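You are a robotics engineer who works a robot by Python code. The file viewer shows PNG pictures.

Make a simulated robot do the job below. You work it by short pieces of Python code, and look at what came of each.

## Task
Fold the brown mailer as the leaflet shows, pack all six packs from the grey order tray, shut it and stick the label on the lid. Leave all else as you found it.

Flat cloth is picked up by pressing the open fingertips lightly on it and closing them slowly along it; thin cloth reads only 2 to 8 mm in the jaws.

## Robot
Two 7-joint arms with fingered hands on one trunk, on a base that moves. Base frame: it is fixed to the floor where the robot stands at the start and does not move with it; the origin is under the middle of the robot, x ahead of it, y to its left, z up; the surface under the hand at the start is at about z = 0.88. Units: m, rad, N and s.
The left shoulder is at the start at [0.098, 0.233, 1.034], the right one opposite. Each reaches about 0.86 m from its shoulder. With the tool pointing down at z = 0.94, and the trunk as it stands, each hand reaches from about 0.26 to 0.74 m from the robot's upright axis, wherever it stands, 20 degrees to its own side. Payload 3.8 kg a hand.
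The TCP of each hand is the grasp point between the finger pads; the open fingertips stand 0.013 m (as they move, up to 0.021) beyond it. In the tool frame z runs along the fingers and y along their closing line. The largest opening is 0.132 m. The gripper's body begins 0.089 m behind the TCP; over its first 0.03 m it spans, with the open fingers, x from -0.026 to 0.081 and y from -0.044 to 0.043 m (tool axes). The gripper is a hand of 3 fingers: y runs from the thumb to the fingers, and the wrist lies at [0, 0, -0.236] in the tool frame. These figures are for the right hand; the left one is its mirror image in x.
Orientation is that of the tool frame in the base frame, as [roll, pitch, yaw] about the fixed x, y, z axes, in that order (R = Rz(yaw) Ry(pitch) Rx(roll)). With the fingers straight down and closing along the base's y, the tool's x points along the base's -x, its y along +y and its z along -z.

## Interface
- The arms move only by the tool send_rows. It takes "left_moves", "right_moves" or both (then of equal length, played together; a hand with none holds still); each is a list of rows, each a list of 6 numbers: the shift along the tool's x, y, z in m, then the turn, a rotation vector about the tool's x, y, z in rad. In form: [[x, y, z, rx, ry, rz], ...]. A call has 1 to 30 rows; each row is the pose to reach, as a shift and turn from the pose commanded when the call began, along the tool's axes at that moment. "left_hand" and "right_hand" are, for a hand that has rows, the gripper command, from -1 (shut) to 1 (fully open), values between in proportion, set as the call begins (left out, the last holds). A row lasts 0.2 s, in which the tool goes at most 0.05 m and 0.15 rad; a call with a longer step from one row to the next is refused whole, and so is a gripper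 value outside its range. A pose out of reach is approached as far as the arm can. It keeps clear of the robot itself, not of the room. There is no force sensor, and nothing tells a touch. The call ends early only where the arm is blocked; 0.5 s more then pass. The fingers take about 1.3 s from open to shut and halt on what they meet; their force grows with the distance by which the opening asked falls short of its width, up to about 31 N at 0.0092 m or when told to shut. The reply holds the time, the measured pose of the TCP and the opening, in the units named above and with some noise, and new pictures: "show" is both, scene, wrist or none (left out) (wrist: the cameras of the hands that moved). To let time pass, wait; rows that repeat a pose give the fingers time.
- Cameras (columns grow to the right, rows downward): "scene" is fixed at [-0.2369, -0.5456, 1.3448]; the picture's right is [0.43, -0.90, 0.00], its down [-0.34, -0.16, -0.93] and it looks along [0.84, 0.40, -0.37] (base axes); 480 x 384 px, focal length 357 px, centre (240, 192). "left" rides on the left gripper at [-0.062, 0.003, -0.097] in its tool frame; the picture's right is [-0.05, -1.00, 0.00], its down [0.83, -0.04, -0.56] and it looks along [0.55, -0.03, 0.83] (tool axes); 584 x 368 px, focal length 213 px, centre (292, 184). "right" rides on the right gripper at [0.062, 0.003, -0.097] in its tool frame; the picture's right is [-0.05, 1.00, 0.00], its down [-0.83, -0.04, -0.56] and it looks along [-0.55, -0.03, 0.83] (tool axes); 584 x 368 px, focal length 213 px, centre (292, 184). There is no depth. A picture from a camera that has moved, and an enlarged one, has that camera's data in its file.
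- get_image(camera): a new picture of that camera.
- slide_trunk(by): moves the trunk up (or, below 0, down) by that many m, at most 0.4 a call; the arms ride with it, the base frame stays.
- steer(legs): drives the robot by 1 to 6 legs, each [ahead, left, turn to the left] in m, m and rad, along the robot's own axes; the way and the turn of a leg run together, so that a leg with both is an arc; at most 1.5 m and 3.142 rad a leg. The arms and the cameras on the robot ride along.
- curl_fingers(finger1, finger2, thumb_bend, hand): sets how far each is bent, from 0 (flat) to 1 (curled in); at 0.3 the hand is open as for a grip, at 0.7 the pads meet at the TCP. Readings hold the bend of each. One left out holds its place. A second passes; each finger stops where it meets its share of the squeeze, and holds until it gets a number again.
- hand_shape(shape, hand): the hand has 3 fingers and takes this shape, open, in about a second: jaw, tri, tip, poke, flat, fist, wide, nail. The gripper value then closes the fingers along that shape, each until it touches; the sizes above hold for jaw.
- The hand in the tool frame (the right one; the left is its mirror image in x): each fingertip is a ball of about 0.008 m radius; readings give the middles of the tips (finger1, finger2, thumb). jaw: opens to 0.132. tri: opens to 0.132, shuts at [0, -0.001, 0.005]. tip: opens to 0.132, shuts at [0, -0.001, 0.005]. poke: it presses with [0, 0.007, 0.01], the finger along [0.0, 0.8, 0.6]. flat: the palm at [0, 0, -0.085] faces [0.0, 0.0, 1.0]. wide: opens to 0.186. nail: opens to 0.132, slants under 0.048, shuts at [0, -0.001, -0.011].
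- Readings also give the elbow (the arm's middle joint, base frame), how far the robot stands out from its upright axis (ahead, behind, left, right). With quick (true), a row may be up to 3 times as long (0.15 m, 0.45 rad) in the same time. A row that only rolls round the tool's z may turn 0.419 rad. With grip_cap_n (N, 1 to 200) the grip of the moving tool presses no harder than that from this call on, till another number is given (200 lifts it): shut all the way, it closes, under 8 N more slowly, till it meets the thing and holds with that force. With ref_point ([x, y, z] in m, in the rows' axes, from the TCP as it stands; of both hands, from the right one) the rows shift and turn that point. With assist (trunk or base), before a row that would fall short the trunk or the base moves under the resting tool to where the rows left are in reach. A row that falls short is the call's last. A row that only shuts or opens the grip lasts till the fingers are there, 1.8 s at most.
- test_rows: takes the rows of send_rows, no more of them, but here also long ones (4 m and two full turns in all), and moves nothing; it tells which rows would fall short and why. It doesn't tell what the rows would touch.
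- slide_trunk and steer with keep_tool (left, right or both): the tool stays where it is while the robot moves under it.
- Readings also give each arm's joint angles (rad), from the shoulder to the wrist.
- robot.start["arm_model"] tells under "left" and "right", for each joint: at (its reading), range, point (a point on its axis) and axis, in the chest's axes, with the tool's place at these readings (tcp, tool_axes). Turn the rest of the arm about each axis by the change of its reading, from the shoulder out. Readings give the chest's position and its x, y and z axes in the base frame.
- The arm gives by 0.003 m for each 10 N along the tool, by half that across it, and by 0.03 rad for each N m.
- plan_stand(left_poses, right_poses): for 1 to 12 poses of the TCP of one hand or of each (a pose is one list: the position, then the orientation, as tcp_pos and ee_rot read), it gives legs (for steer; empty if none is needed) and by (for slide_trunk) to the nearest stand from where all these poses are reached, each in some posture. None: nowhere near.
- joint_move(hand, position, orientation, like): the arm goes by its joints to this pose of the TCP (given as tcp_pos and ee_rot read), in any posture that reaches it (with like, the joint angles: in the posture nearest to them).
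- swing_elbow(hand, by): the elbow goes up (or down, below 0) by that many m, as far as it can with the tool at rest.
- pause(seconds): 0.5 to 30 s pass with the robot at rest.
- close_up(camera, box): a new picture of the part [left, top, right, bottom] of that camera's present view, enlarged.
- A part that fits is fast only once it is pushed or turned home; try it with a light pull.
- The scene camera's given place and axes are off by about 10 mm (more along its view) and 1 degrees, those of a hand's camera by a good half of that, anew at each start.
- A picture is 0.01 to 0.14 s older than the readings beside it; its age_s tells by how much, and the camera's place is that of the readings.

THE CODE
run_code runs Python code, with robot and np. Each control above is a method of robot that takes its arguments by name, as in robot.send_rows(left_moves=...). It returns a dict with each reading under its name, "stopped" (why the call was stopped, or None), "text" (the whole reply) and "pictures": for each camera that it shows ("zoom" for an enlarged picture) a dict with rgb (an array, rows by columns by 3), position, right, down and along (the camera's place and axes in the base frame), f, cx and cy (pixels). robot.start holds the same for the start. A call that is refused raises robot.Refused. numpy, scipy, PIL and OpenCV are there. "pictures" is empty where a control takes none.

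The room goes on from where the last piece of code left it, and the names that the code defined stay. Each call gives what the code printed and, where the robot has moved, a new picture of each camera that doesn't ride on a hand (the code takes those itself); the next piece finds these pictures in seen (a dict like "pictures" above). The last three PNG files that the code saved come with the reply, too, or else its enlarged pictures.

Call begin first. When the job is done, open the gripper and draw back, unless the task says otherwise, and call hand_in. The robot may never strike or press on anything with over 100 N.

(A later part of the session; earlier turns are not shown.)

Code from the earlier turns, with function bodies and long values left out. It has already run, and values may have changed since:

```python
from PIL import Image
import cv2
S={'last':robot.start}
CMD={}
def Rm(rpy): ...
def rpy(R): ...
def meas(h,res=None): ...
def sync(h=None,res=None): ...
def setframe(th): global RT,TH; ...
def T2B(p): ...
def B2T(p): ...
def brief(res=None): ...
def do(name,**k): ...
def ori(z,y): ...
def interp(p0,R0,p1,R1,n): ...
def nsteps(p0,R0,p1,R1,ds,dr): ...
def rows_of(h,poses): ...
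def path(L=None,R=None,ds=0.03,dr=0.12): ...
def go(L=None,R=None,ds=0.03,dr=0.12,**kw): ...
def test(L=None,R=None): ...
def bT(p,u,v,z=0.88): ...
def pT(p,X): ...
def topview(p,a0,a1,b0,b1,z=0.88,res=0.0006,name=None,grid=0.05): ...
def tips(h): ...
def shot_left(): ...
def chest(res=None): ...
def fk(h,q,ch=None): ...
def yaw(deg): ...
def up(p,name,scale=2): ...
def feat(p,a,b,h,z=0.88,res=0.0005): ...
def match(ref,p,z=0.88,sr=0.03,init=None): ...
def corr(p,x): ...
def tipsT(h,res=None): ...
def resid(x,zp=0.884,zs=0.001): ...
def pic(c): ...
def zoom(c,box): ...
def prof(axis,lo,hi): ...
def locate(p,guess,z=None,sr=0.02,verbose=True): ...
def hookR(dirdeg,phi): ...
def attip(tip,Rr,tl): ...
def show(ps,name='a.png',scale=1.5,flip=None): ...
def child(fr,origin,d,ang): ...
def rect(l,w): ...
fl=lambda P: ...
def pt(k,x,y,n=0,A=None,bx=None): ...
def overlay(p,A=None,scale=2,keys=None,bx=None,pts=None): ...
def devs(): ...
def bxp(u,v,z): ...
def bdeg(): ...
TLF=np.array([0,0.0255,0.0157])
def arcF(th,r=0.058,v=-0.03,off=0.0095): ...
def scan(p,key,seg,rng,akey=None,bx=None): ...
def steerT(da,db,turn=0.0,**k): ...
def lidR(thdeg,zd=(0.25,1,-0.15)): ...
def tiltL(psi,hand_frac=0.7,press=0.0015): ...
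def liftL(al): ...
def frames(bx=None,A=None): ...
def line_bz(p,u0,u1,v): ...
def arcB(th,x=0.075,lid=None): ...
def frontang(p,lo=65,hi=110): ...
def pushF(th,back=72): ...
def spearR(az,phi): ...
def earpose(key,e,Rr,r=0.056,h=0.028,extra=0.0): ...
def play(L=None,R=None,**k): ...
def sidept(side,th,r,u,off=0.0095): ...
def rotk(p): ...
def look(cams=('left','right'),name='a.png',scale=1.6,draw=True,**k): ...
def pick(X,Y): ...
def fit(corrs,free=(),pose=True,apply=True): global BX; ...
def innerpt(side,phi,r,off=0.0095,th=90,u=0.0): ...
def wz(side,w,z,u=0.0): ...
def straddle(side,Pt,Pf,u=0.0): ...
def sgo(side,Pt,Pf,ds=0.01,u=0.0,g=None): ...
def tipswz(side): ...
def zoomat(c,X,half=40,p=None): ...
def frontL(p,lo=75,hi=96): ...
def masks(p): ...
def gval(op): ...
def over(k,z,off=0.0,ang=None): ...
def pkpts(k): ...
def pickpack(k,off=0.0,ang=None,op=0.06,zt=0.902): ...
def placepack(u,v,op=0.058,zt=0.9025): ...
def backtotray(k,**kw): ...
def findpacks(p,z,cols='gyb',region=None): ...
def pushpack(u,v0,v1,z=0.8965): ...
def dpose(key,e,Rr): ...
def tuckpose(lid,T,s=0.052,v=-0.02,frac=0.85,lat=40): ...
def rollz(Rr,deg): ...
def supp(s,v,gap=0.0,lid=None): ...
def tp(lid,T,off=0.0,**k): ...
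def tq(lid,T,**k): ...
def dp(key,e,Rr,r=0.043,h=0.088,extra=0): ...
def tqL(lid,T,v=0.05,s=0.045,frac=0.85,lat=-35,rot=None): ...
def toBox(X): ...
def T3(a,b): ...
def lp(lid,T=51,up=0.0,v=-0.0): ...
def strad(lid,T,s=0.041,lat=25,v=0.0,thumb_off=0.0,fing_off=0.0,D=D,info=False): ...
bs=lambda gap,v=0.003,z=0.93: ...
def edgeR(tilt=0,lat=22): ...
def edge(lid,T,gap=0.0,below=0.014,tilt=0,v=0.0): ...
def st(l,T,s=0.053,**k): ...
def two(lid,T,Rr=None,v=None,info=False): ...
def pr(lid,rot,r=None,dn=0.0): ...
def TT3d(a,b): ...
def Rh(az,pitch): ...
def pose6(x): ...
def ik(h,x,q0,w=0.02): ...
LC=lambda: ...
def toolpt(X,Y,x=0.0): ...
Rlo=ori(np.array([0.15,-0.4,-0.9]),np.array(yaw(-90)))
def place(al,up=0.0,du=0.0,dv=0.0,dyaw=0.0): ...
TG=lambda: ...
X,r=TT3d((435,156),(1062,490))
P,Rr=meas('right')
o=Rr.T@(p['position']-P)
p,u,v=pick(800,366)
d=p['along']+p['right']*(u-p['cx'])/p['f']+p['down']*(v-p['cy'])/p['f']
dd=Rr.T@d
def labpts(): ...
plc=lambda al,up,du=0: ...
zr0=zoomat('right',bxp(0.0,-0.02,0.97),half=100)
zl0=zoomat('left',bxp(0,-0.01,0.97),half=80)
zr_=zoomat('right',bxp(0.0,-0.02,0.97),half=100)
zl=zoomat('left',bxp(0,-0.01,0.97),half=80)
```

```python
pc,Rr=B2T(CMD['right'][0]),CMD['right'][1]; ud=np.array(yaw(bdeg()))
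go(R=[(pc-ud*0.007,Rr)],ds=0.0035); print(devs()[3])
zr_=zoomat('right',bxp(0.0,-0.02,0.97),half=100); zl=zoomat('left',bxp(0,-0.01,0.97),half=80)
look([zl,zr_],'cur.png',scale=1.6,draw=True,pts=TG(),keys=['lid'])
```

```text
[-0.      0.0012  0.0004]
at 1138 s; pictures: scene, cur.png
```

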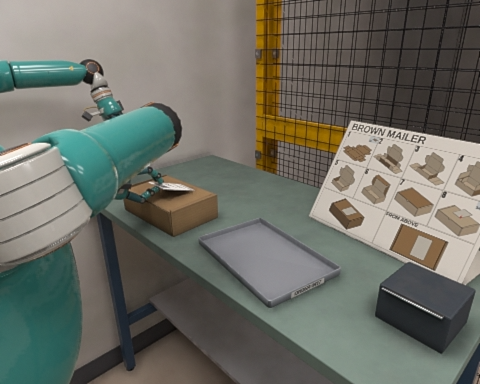

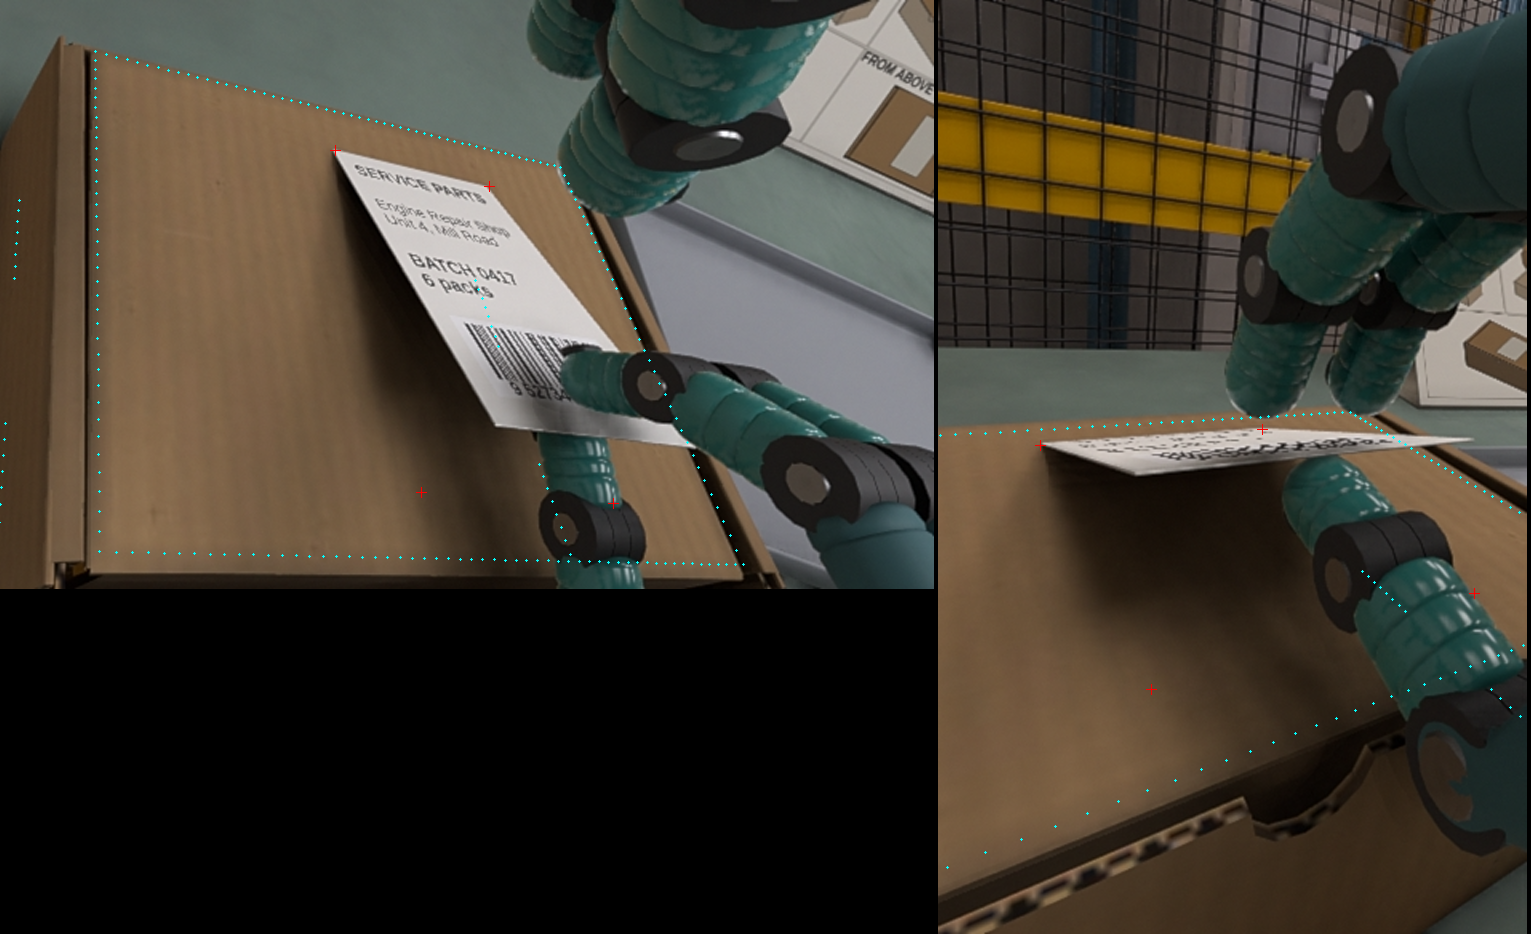

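```python
go(R=[(pc-ud*0.02,Rr),(pc-ud*0.032+np.array([0,0,0.002]),Rr)],ds=0.004); print(devs()[3]); do('pause',seconds=0.8)
zr_=zoomat('right',bxp(0.0,-0.02,0.97),half=100); zl=zoomat('left',bxp(0,-0.01,0.97),half=80)
look([zl,zr_],'cur.png',scale=1.6,draw=True,pts=TG(),keys=['lid'])
```

```text
[ 0.0019  0.0008 -0.0011]
at 1141 s; pictures: scene, cur.png
```

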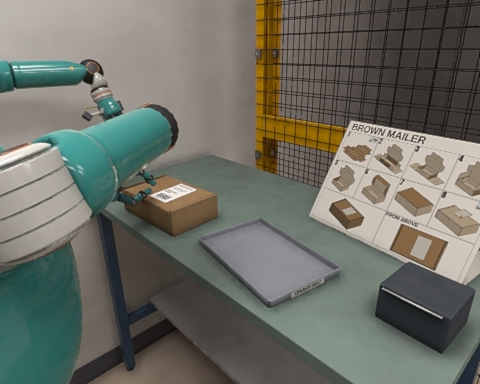

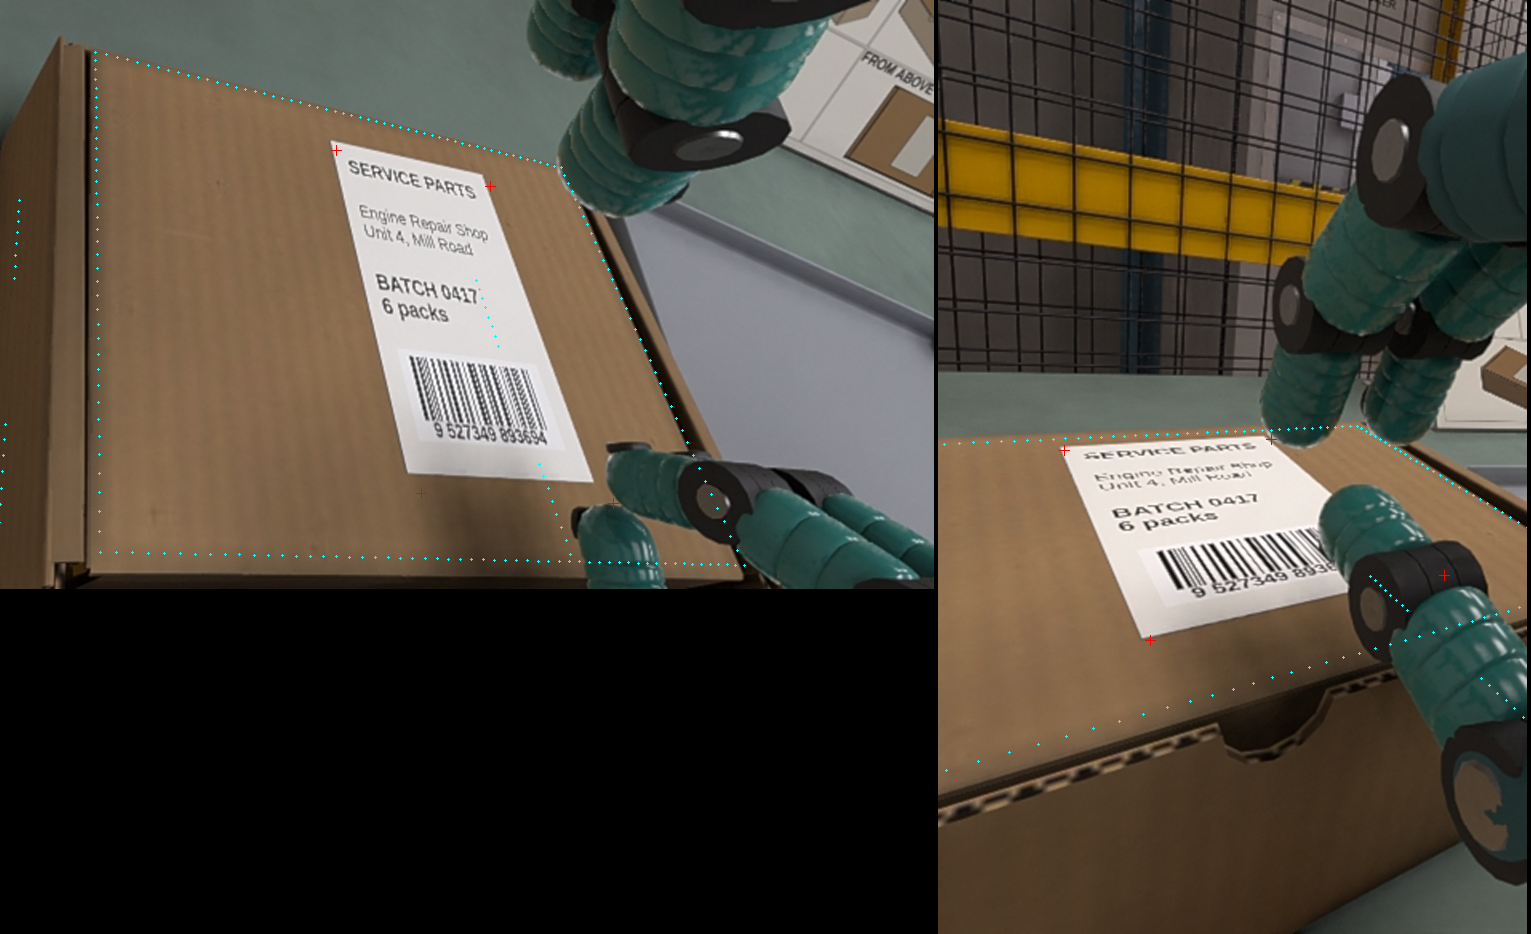

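```python
Rpr=ori(np.array([0.22,0.25,-1]),np.array(yaw(60)))
w=[(pc-ud*0.032+np.array([0,0,0.06]),Rr),(np.array([0.44,0.23,1.08]),Rh(15,50)),(np.array([0.46,0.245,1.05]),ori(np.array([0.1,0.15,-1]),np.array(yaw(90))))]
print(test(R=w)); go(L=[(np.array([0.42,0.46,1.09]),Rlo)]); go(R=w,rh=1,grip_cap_n=200); brief(); do('pause',seconds=0.5)
p=zoomat('right',bxp(0,0,0.957),half=135)
im=topview(p,0.36,0.59,0.12,0.43,z=0.9565,res=0.00025,name='top.png',grid=0.05)
```

```text
every row is in reach
right fingertips at the last pose, as now bent (base frame): [[0.51, 0.092, 1.046], [0.532, 0.083, 1.048], [0.513, 0.065, 1.045]]
l T [0.42   0.4585 1.0933] z [ 0.15 -0.4  -0.9 ] y [-0.07 -0.92  0.4 ] w 0.1313 elb [0.088 0.546 1.284] q [1.728, 1.312, -1.48, 1.234, -0.899, 1.429, 1.593]
r T [0.4603 0.2455 1.0488] z [ 0.1   0.15 -0.98] y [-0.02  0.99  0.15] w 0.1319 elb [ 0.326 -0.067  1.253] q [1.864, 0.297, -1.278, 0.984, 1.656, -1.478, -0.3]
at 1147 s; pictures: scene, top.png
```

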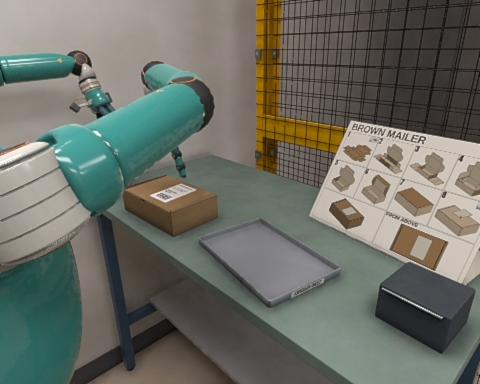

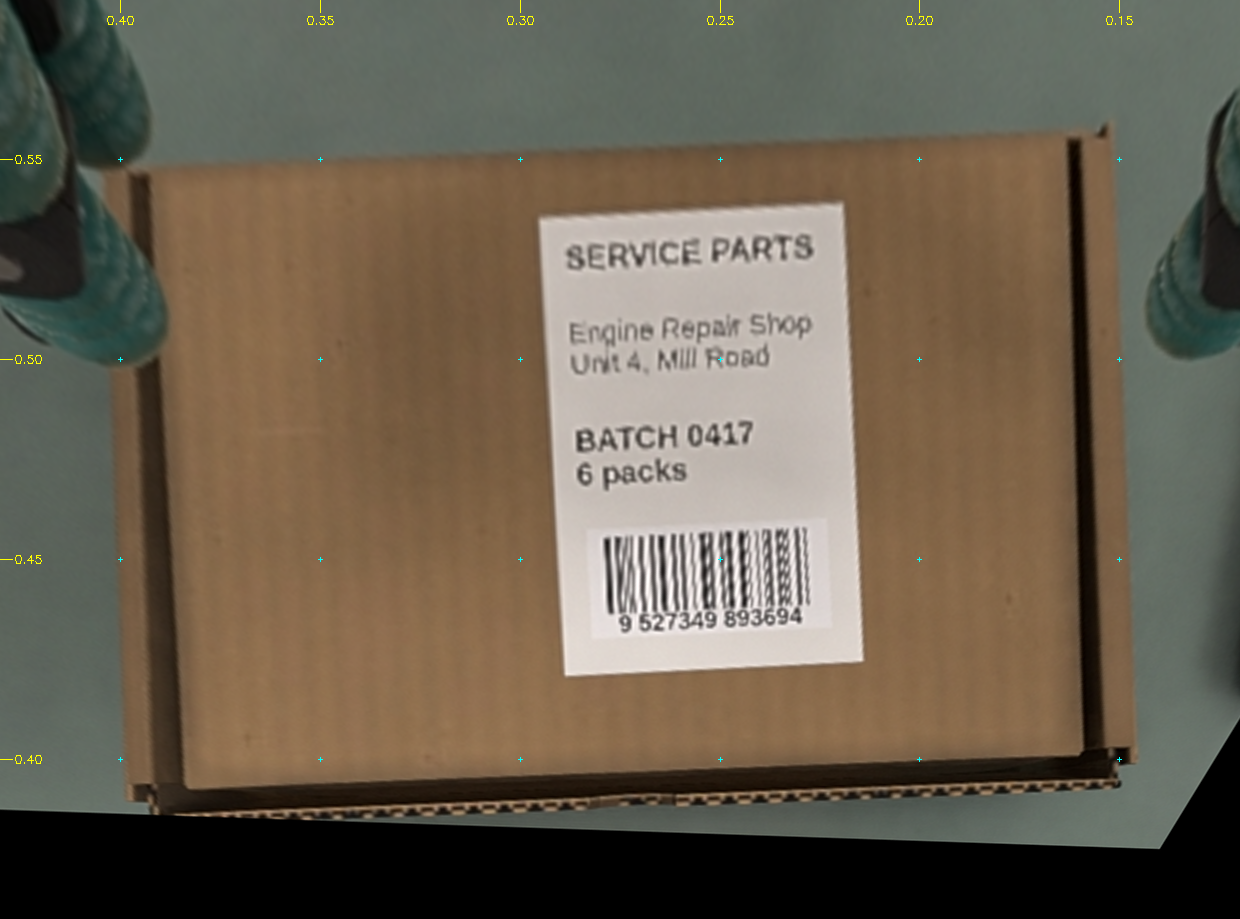

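```python
do('hand_shape',shape='flat',hand='right'); sync()
Rf=Rh(bdeg(),72)
zlid=lambda u: 0.9545+0.032*u
def tch(u,v,h): return attip(bxp(u,v,zlid(u)+0.008+h),Rf,TLF)
w=[(np.array([0.44,0.25,1.05]),spearR(45,15)),tch(-0.01,-0.02,0.04),tch(-0.01,-0.02,0.004)]
print(test(R=w)); go(L=[(np.array([0.44,0.43,1.07]),Rlo)]); go(R=w); brief(); print([toBox(t) for t in tipsT('right')],devs())
def labedge():
    z=zoomat('left',bxp(0.03,-0.01,0.957),half=50); g=z['rgb'].astype(float).min(2); m=(g>0.75*np.percentile(g,97)).astype(np.uint8)
    n,lab,st_,ce=cv2.connectedComponentsWithStats(cv2.morphologyEx(m,cv2.MORPH_CLOSE,np.ones((9,9),np.uint8))); k=1+np.argmax(st_[1:,4])
    ys,xs=np.nonzero(lab==k); P=np.array([toBox(bT(z,x+.5,y+.5,0.9565)) for x,y in zip(xs[::7],ys[::7])])
    return z,np.percentile(P[:,0],99.5).round(4),np.percentile(P[:,1],99.5).round(4)
z,a_,b_=labedge(); print(a_,b_)
look([z,zoomat('right',bxp(-0.01,-0.02,0.96),half=60)],'cur.png',scale=1.6,draw=False)
```

```text
every row is in reach
right fingertips at the last pose, as now bent (base frame): [[0.524, 0.094, 0.966], [0.517, 0.071, 0.966], [0.514, 0.085, 0.978]]
l T [0.4397 0.4315 1.0716] z [ 0.15 -0.4  -0.91] y [-0.07 -0.92  0.39] w 0.1313 elb [0.105 0.537 1.278] q [1.71, 1.241, -1.485, 1.234, -0.92, 1.37, 1.637]
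r T [0.4365 0.2527 0.9746] z [ 0.32  0.01 -0.95] y [0.95 0.04 0.32] w 0.0001 elb [ 0.315 -0.043  1.24 ] q [1.857, 0.213, -1.475, 1.176, 1.445, -1.405, 1.532]
[array([-0.0124, -0.0066,  0.9659]), array([-0.0117, -0.0307,  0.9669]), array([-0.0181, -0.0185,  0.978 ])] ('dL', array([-0.0003,  0.0015,  0.0016]), 'dR', array([0.0009, 0.0009, 0.0014]))
0.0615 0.0185
at 1152 s; pictures: scene, cur.png
```

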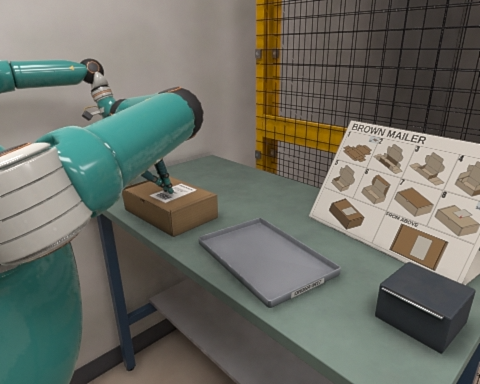

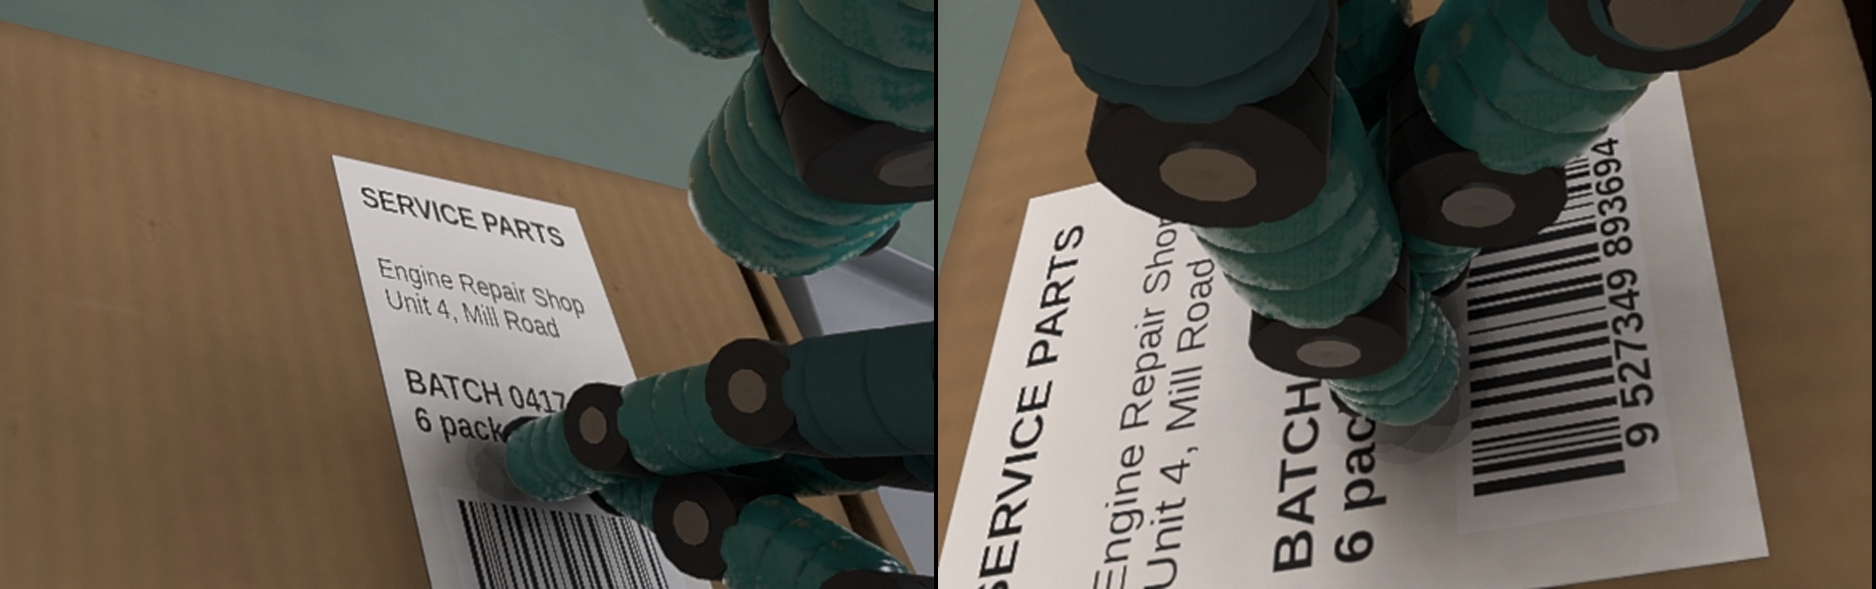

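```python
u=-0.01; a0=a_
for h in (0.001,0.0,-0.001,-0.002,-0.003):
    go(R=[tch(u,-0.021,h)],ds=0.002); u-=0.003; go(R=[tch(u,-0.021,h)],ds=0.0015)
    z,a_,b_=labedge(); print(h,a_,b_,devs()[3],np.mean([toBox(t) for t in tipsT('right')[:2]],0))
    if a0-a_>0.0012: break
look([z,zoomat('right',bxp(-0.01,-0.02,0.96),half=60)],'cur.png',scale=1.6,draw=False)
```

```text
0.001 0.0615 0.0187 [0.0003 0.0009 0.0009] [-0.0156 -0.0197  0.9628]
0.0 0.0587 0.0184 [-0.001   0.0009  0.0006] [-0.0199 -0.0196  0.9613]
at 1155 s; pictures: scene, cur.png
```

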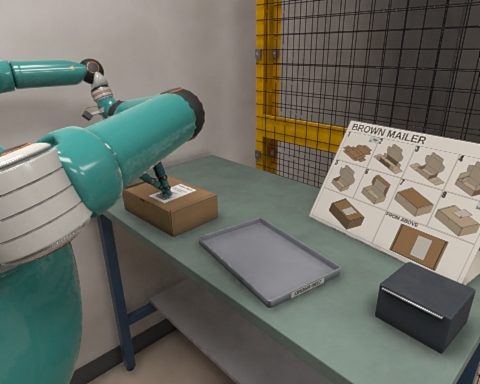

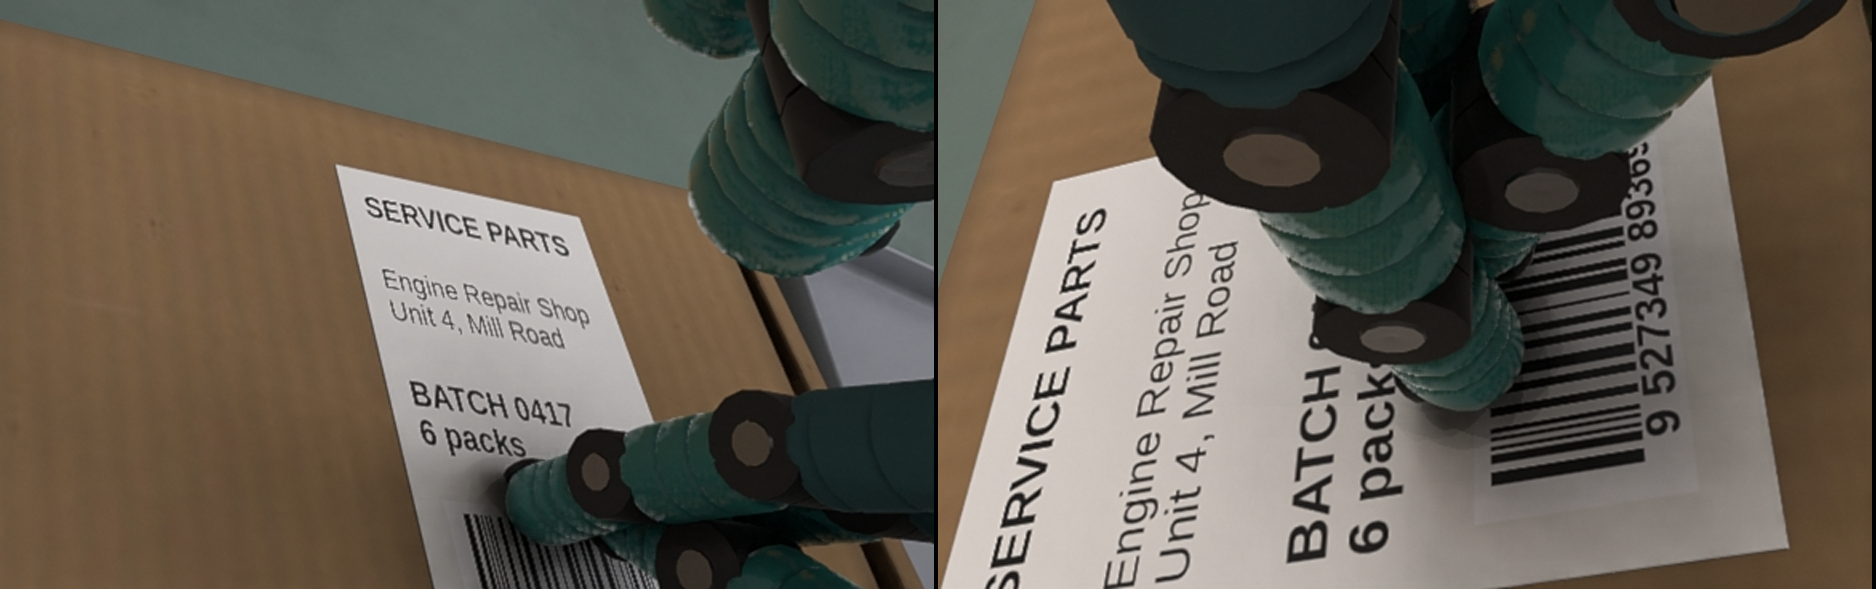

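```python
u-=0.0024; go(R=[tch(u,-0.021,0.0)],ds=0.0012)
z,a_,b_=labedge(); print(a_,b_,devs()[3])
for h in (-0.002,-0.004,-0.006):
    go(R=[tch(u,-0.021,h)],ds=0.001); print(h,devs()[3],np.mean([toBox(t) for t in tipsT('right')[:2]],0),tips('right')[:2].mean(0))
do('pause',seconds=2.0)
z,a_,b_=labedge(); print(a_,b_)
look([z,zoomat('right',bxp(-0.01,-0.02,0.96),half=60)],'cur.png',scale=1.6,draw=False)
```

```text
0.0573 0.0184 [0.0011 0.0009 0.0005]
-0.002 [-0.0001  0.0004  0.0026] [-0.0214 -0.0202  0.9613] [0.0006 0.0221 0.0161]
dev right [-0.0003  0.0003  0.0041] 0.013
-0.004 [-0.0003  0.0003  0.0041] [-0.0217 -0.0203  0.9609] [0.0006 0.0221 0.0161]
dev right [ 0.0009 -0.0008  0.0042] 0.014
-0.006 [ 0.0009 -0.0008  0.0042] [-0.0205 -0.0214  0.9591] [0.0006 0.0221 0.0161]
0.0584 0.0192
at 1160 s; pictures: scene, cur.png
```

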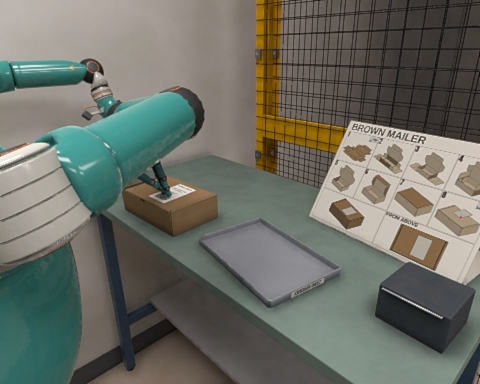

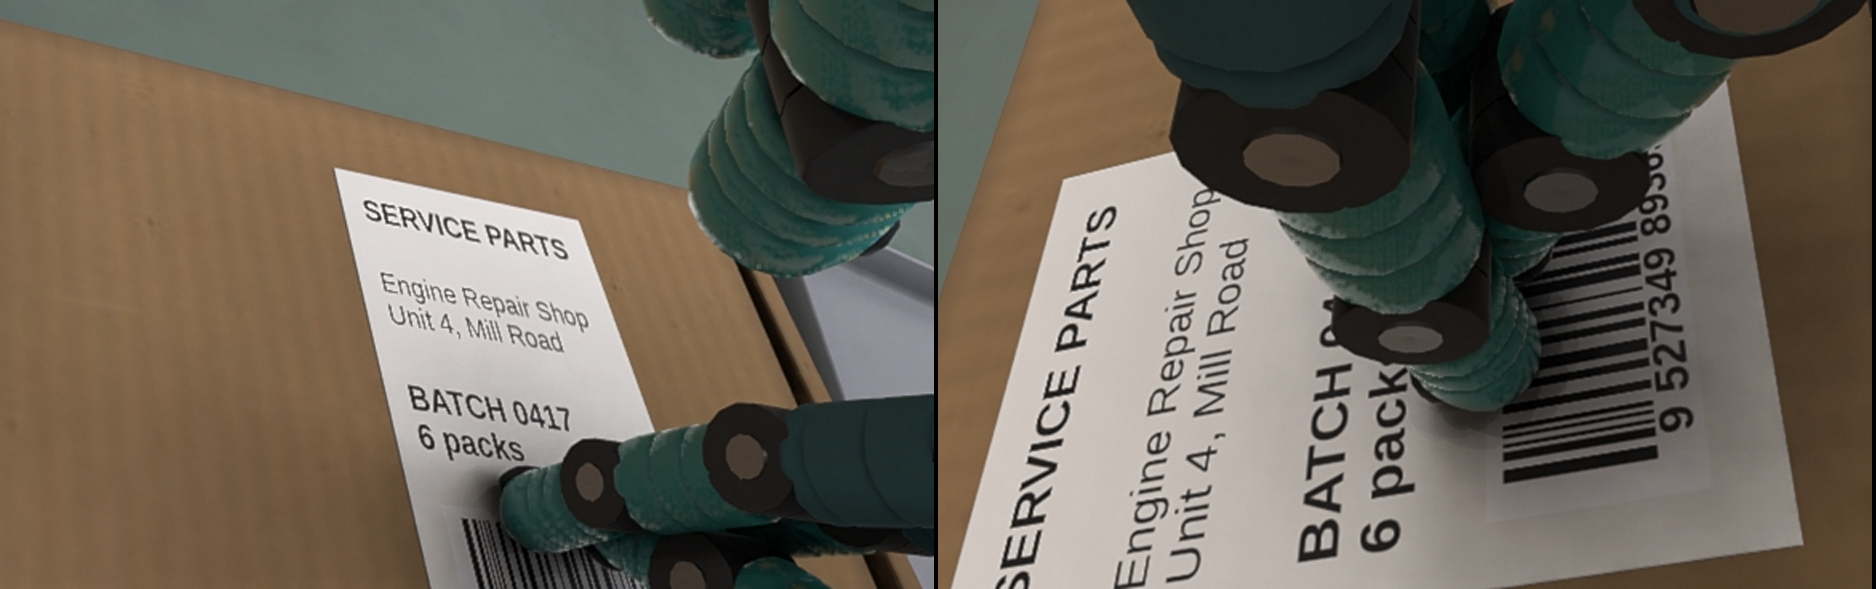

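```python
Rf=Rh(bdeg()+8,65)
go(R=[attip(bxp(u,-0.021,zlid(u)+0.008+0.008),CMD['right'][1],TLF)],ds=0.004)
pts=[(0.0,-0.02),(0.043,-0.004),(0.043,-0.036),(0.021,-0.02),(0.0,-0.036),(-0.043,-0.036),(-0.043,-0.004),(0.0,-0.004)]
print(test(R=[tch(a,b,0.006) for a,b in pts]))
for a,b in pts:
    ok=go(R=[tch(a,b,0.008)],ds=0.015)
    if not ok: print('stop');break
    ok=go(R=[tch(a,b,0.001),tch(a,b,-0.005)],ds=0.002); d=devs()[3]
    do('pause',seconds=1.2); print((a,b),d,np.mean([toBox(t) for t in tipsT('right')[:2]],0))
    go(R=[tch(a,b,0.008)],ds=0.005)
z,a_,b_=labedge(); print(a_,b_)
look([z,'right'],'cur.png',scale=1.6,draw=False)
```

```text
every row is in reach
right fingertips at the last pose, as now bent (base frame): [[0.536, 0.106, 0.968], [0.533, 0.083, 0.968], [0.527, 0.096, 0.979]]
dev right [ 0.0003 -0.0001  0.0046] 0.011
(0.0, -0.02) [ 0.0003 -0.0001  0.0046] [-0.0028 -0.0201  0.9606]
dev right [0.0015 0.0001 0.0042] 0.012
(0.043, -0.004) [0.0015 0.0001 0.0042] [ 0.0417 -0.0039  0.9615]
dev right [ 0.     -0.0003  0.0048] 0.011
(0.043, -0.036) [ 0.     -0.0003  0.0048] [ 0.0402 -0.0364  0.9622]
(0.021, -0.02) [ 0.0022 -0.0003  0.0033] [ 0.0203 -0.0202  0.9599]
dev right [0.0001 0.0013 0.0039] 0.009
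(0.0, -0.036) [0.0001 0.0013 0.0039] [-0.0028 -0.0346  0.9598]
dev right [-0.0002  0.0003  0.0041] 0.008
(-0.043, -0.036) [-0.0002  0.0003  0.0041] [-0.0461 -0.0357  0.9587]
dev right [0.0014 0.0017 0.0036] 0.013
(-0.043, -0.004) [0.0014 0.0017 0.0036] [-0.0445 -0.0024  0.9583]
(0.0, -0.004) [ 0.0002 -0.0006  0.0037] [-0.0027 -0.0046  0.9596]
0.0586 0.0186
at 1200 s; pictures: scene, cur.png
```

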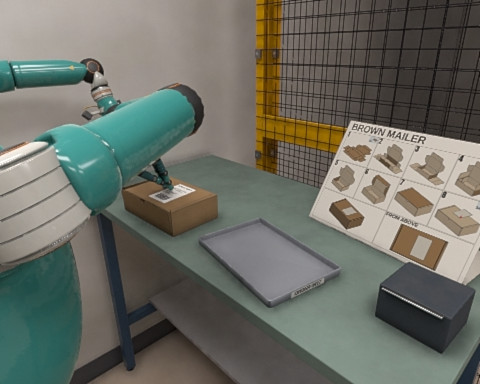

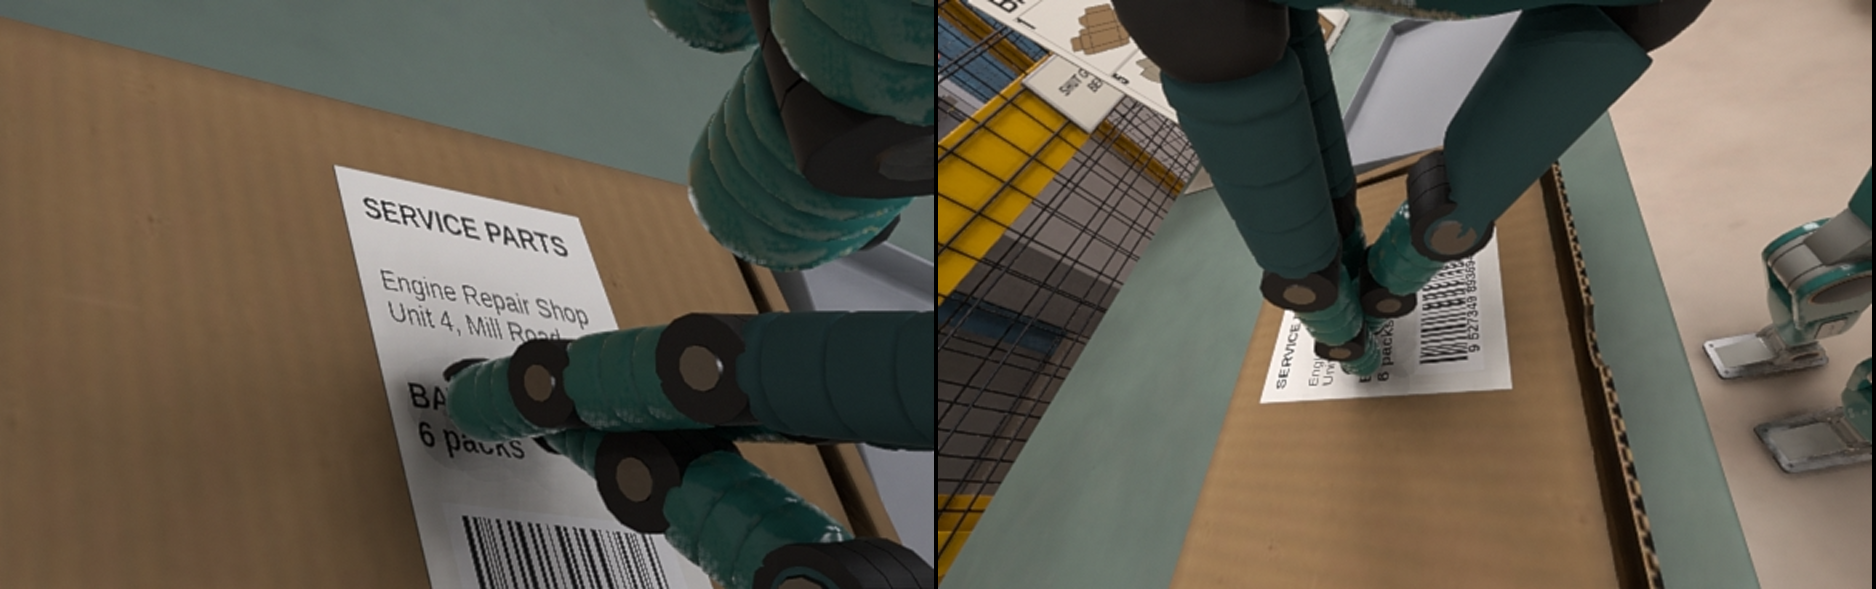

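```python
z0,a0,b0=labedge()
go(R=[tch(-0.005,-0.02,0.006),tch(-0.005,-0.02,0.001),tch(-0.005,-0.02,-0.001)],ds=0.003); print(devs()[3],np.mean([toBox(t) for t in tipsT('right')[:2]],0))
go(R=[tch(-0.010,-0.02,-0.001)],ds=0.0015); print(devs()[3],np.mean([toBox(t) for t in tipsT('right')[:2]],0))
z1,a1,b1=labedge(); print(a0,b0,'->',a1,b1)
look([z0,z1],'cur.png',scale=1.6,draw=False)
```

```text
[0.0011 0.001  0.0008] [-0.0067 -0.019   0.9605]
[0.0016 0.0001 0.001 ] [-0.0112 -0.02    0.9605]
0.0585 0.0188 -> 0.0588 0.018
at 1203 s; pictures: scene, cur.png
```

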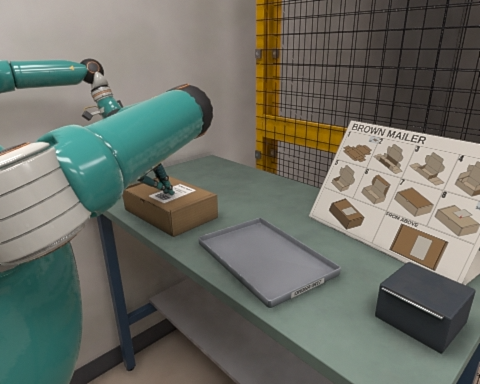

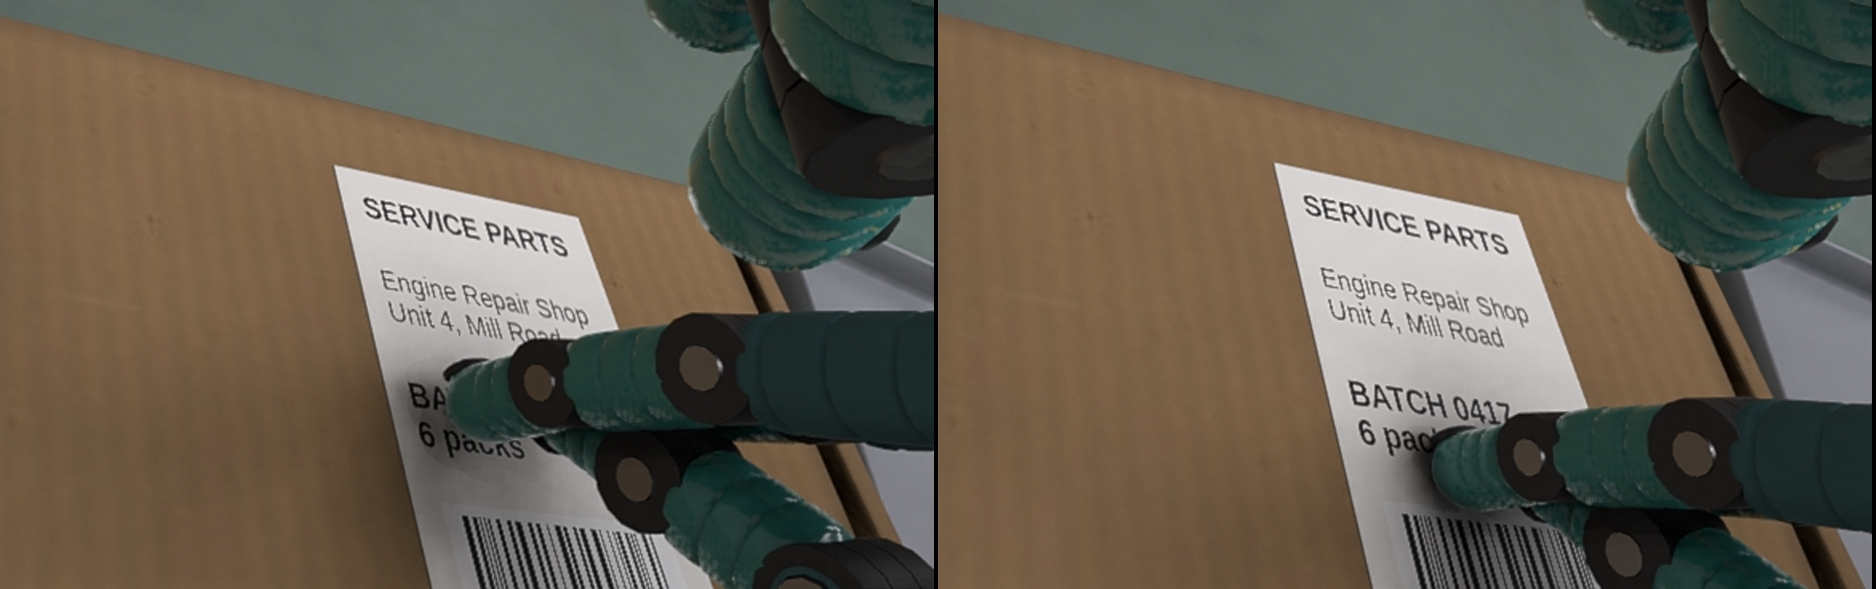

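```python
go(R=[tch(-0.010,-0.02,0.01),tch(-0.012,-0.02,0.06)],ds=0.006)
go(L=[(np.array([0.41,0.47,1.08]),Rlo)])
do('hand_shape',shape='jaw',hand='right')
go(R=[(np.array([0.46,0.25,1.07]),ori(np.array([0.1,0.15,-1]),np.array(yaw(90))))],rh=1); do('pause',seconds=1.0)
p=zoomat('right',bxp(0,0,0.957),half=135)
im=topview(p,0.36,0.59,0.12,0.43,z=0.955,res=0.00025,name='top.png',grid=None)
look([zoomat('left',bxp(0,0,0.94),half=100),zoom('scene',[110,160,230,256])],'cur.png',scale=1.7,draw=False)
```

```text
at 1211 s; pictures: scene, top.png, cur.png
```

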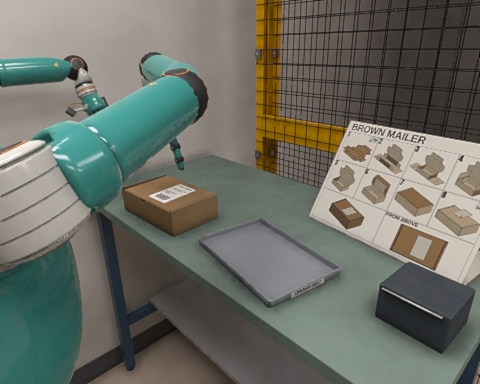

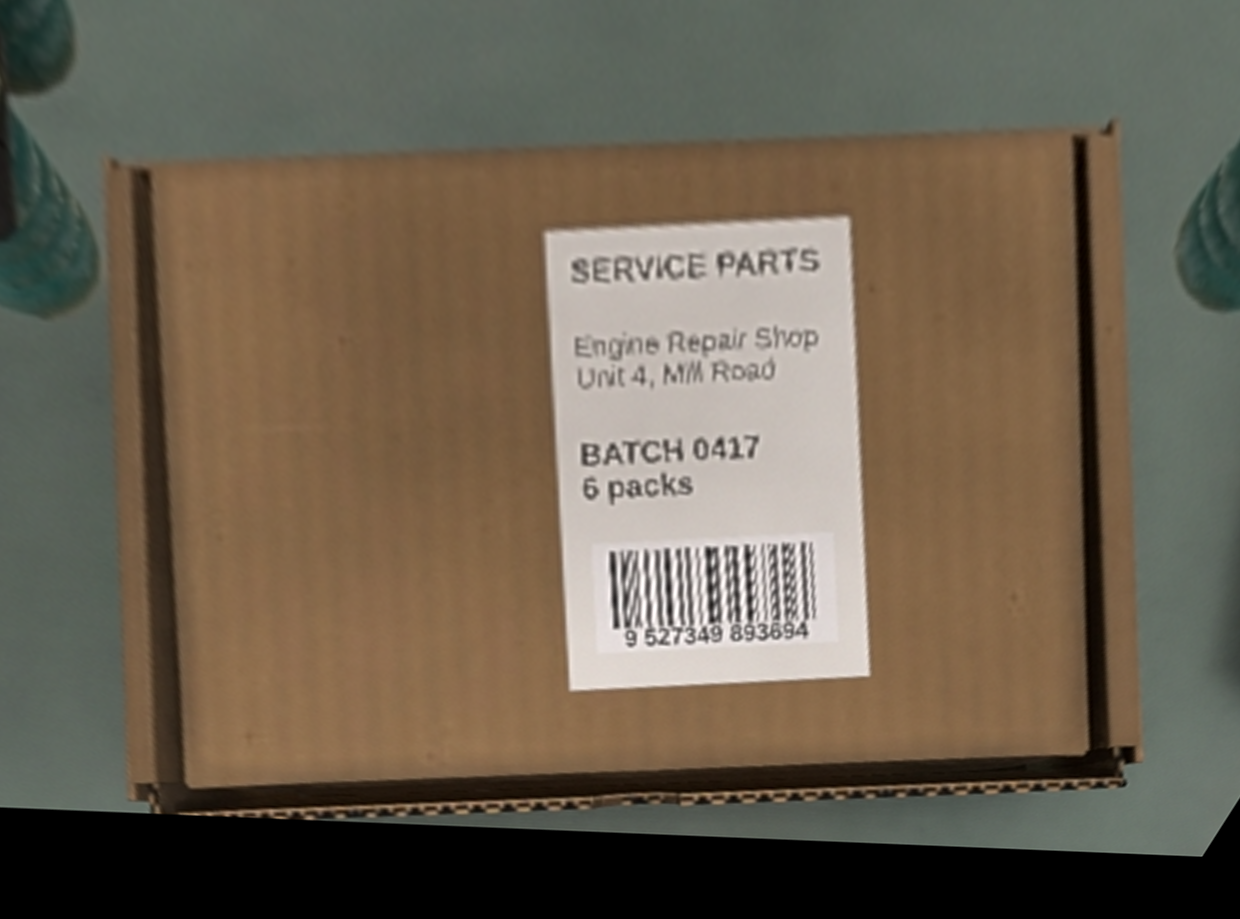

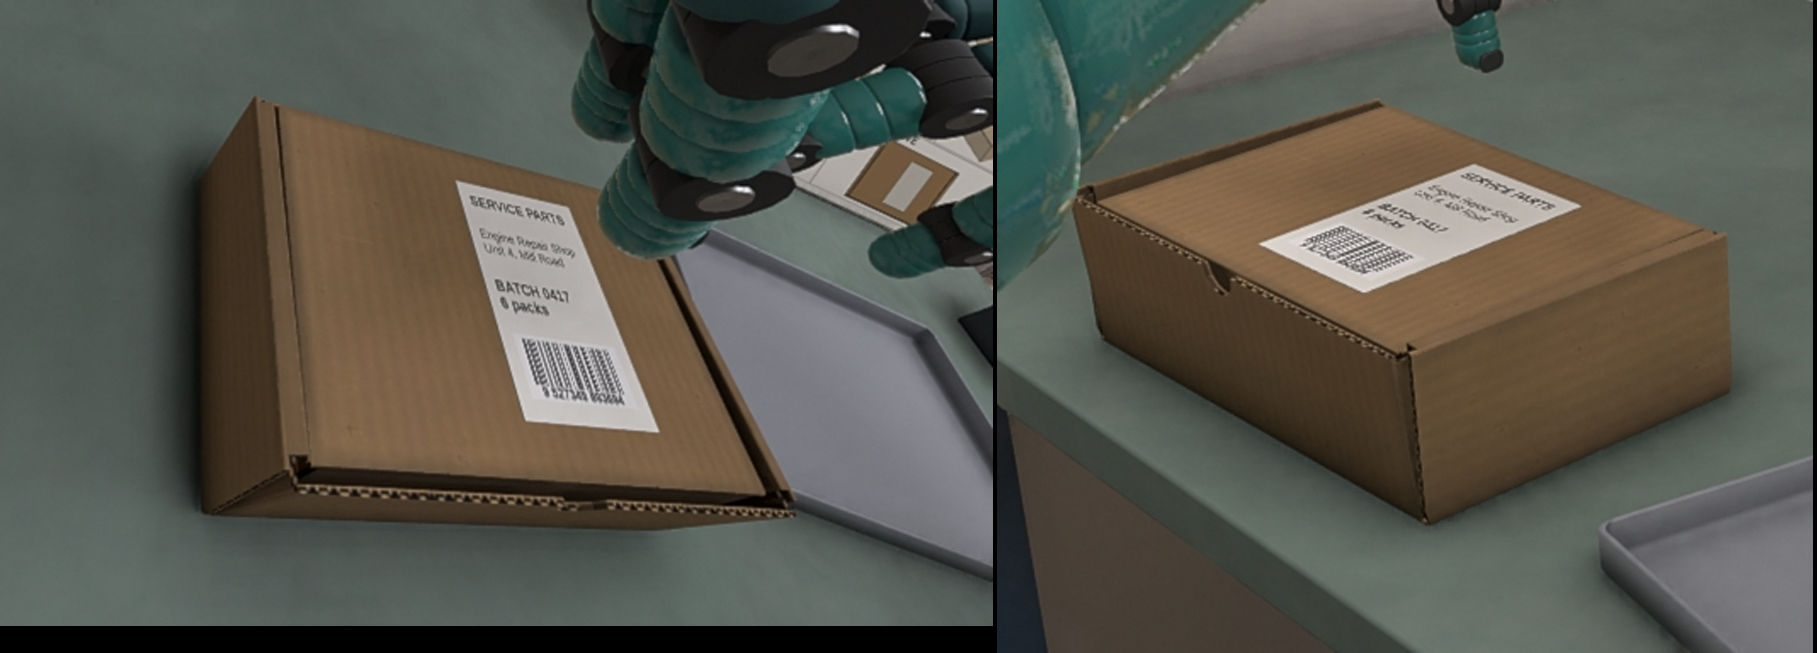

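```python
wl=[(np.array([0.33,0.43,1.13]),ori(np.array([0.15,-0.15,-1]),np.array(yaw(-90))))]
wr=[(np.array([0.42,0.10,1.13]),ori(np.array([0.1,0.15,-1]),np.array(yaw(90)))),(np.array([0.38,-0.05,1.14]),ori(np.array([0.1,0.1,-1]),np.array(yaw(90))))]
print(test(L=wl),test(R=wr))
go(L=wl,lh=1); go(R=wr,rh=1); brief()
do('pause',seconds=15)
s0=robot.start['pictures']['scene']['rgb']; s1=pic('scene')['rgb']
Image.fromarray(cv2.resize(np.hstack([s0,s1]).astype(np.uint8),None,fx=2,fy=2,interpolation=cv2.INTER_CUBIC)).save('cmp.png')
look([zoomat('left',bxp(0,0,0.94),half=80),zoomat('right',bxp(0,0,0.94),half=80)],'cur.png',scale=1.6,draw=False)
```

```text
every row is in reach
left fingertips at the last pose, as now bent (base frame): [[0.419, 0.228, 1.135], [0.442, 0.22, 1.137], [0.483, 0.362, 1.116]] every row is in reach
right fingertips at the last pose, as now bent (base frame): [[0.354, -0.099, 1.141], [0.376, -0.108, 1.145], [0.316, -0.244, 1.13]]
l T [0.3309 0.4306 1.1289] z [ 0.14 -0.15 -0.98] y [-0.02 -0.99  0.14] w 0.1313 elb [0.017 0.566 1.321] q [1.894, 1.531, -1.466, 1.77, -1.122, 1.484, 1.998]
r T [ 0.3784 -0.0479  1.1408] z [ 0.1   0.1  -0.99] y [-0.01  0.99  0.1 ] w 0.1311 elb [ 0.281 -0.359  1.313] q [1.812, 1.255, -1.129, 2.002, 1.918, -1.63, -0.173]
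at 1230 s; pictures: scene, cmp.png, cur.png
```

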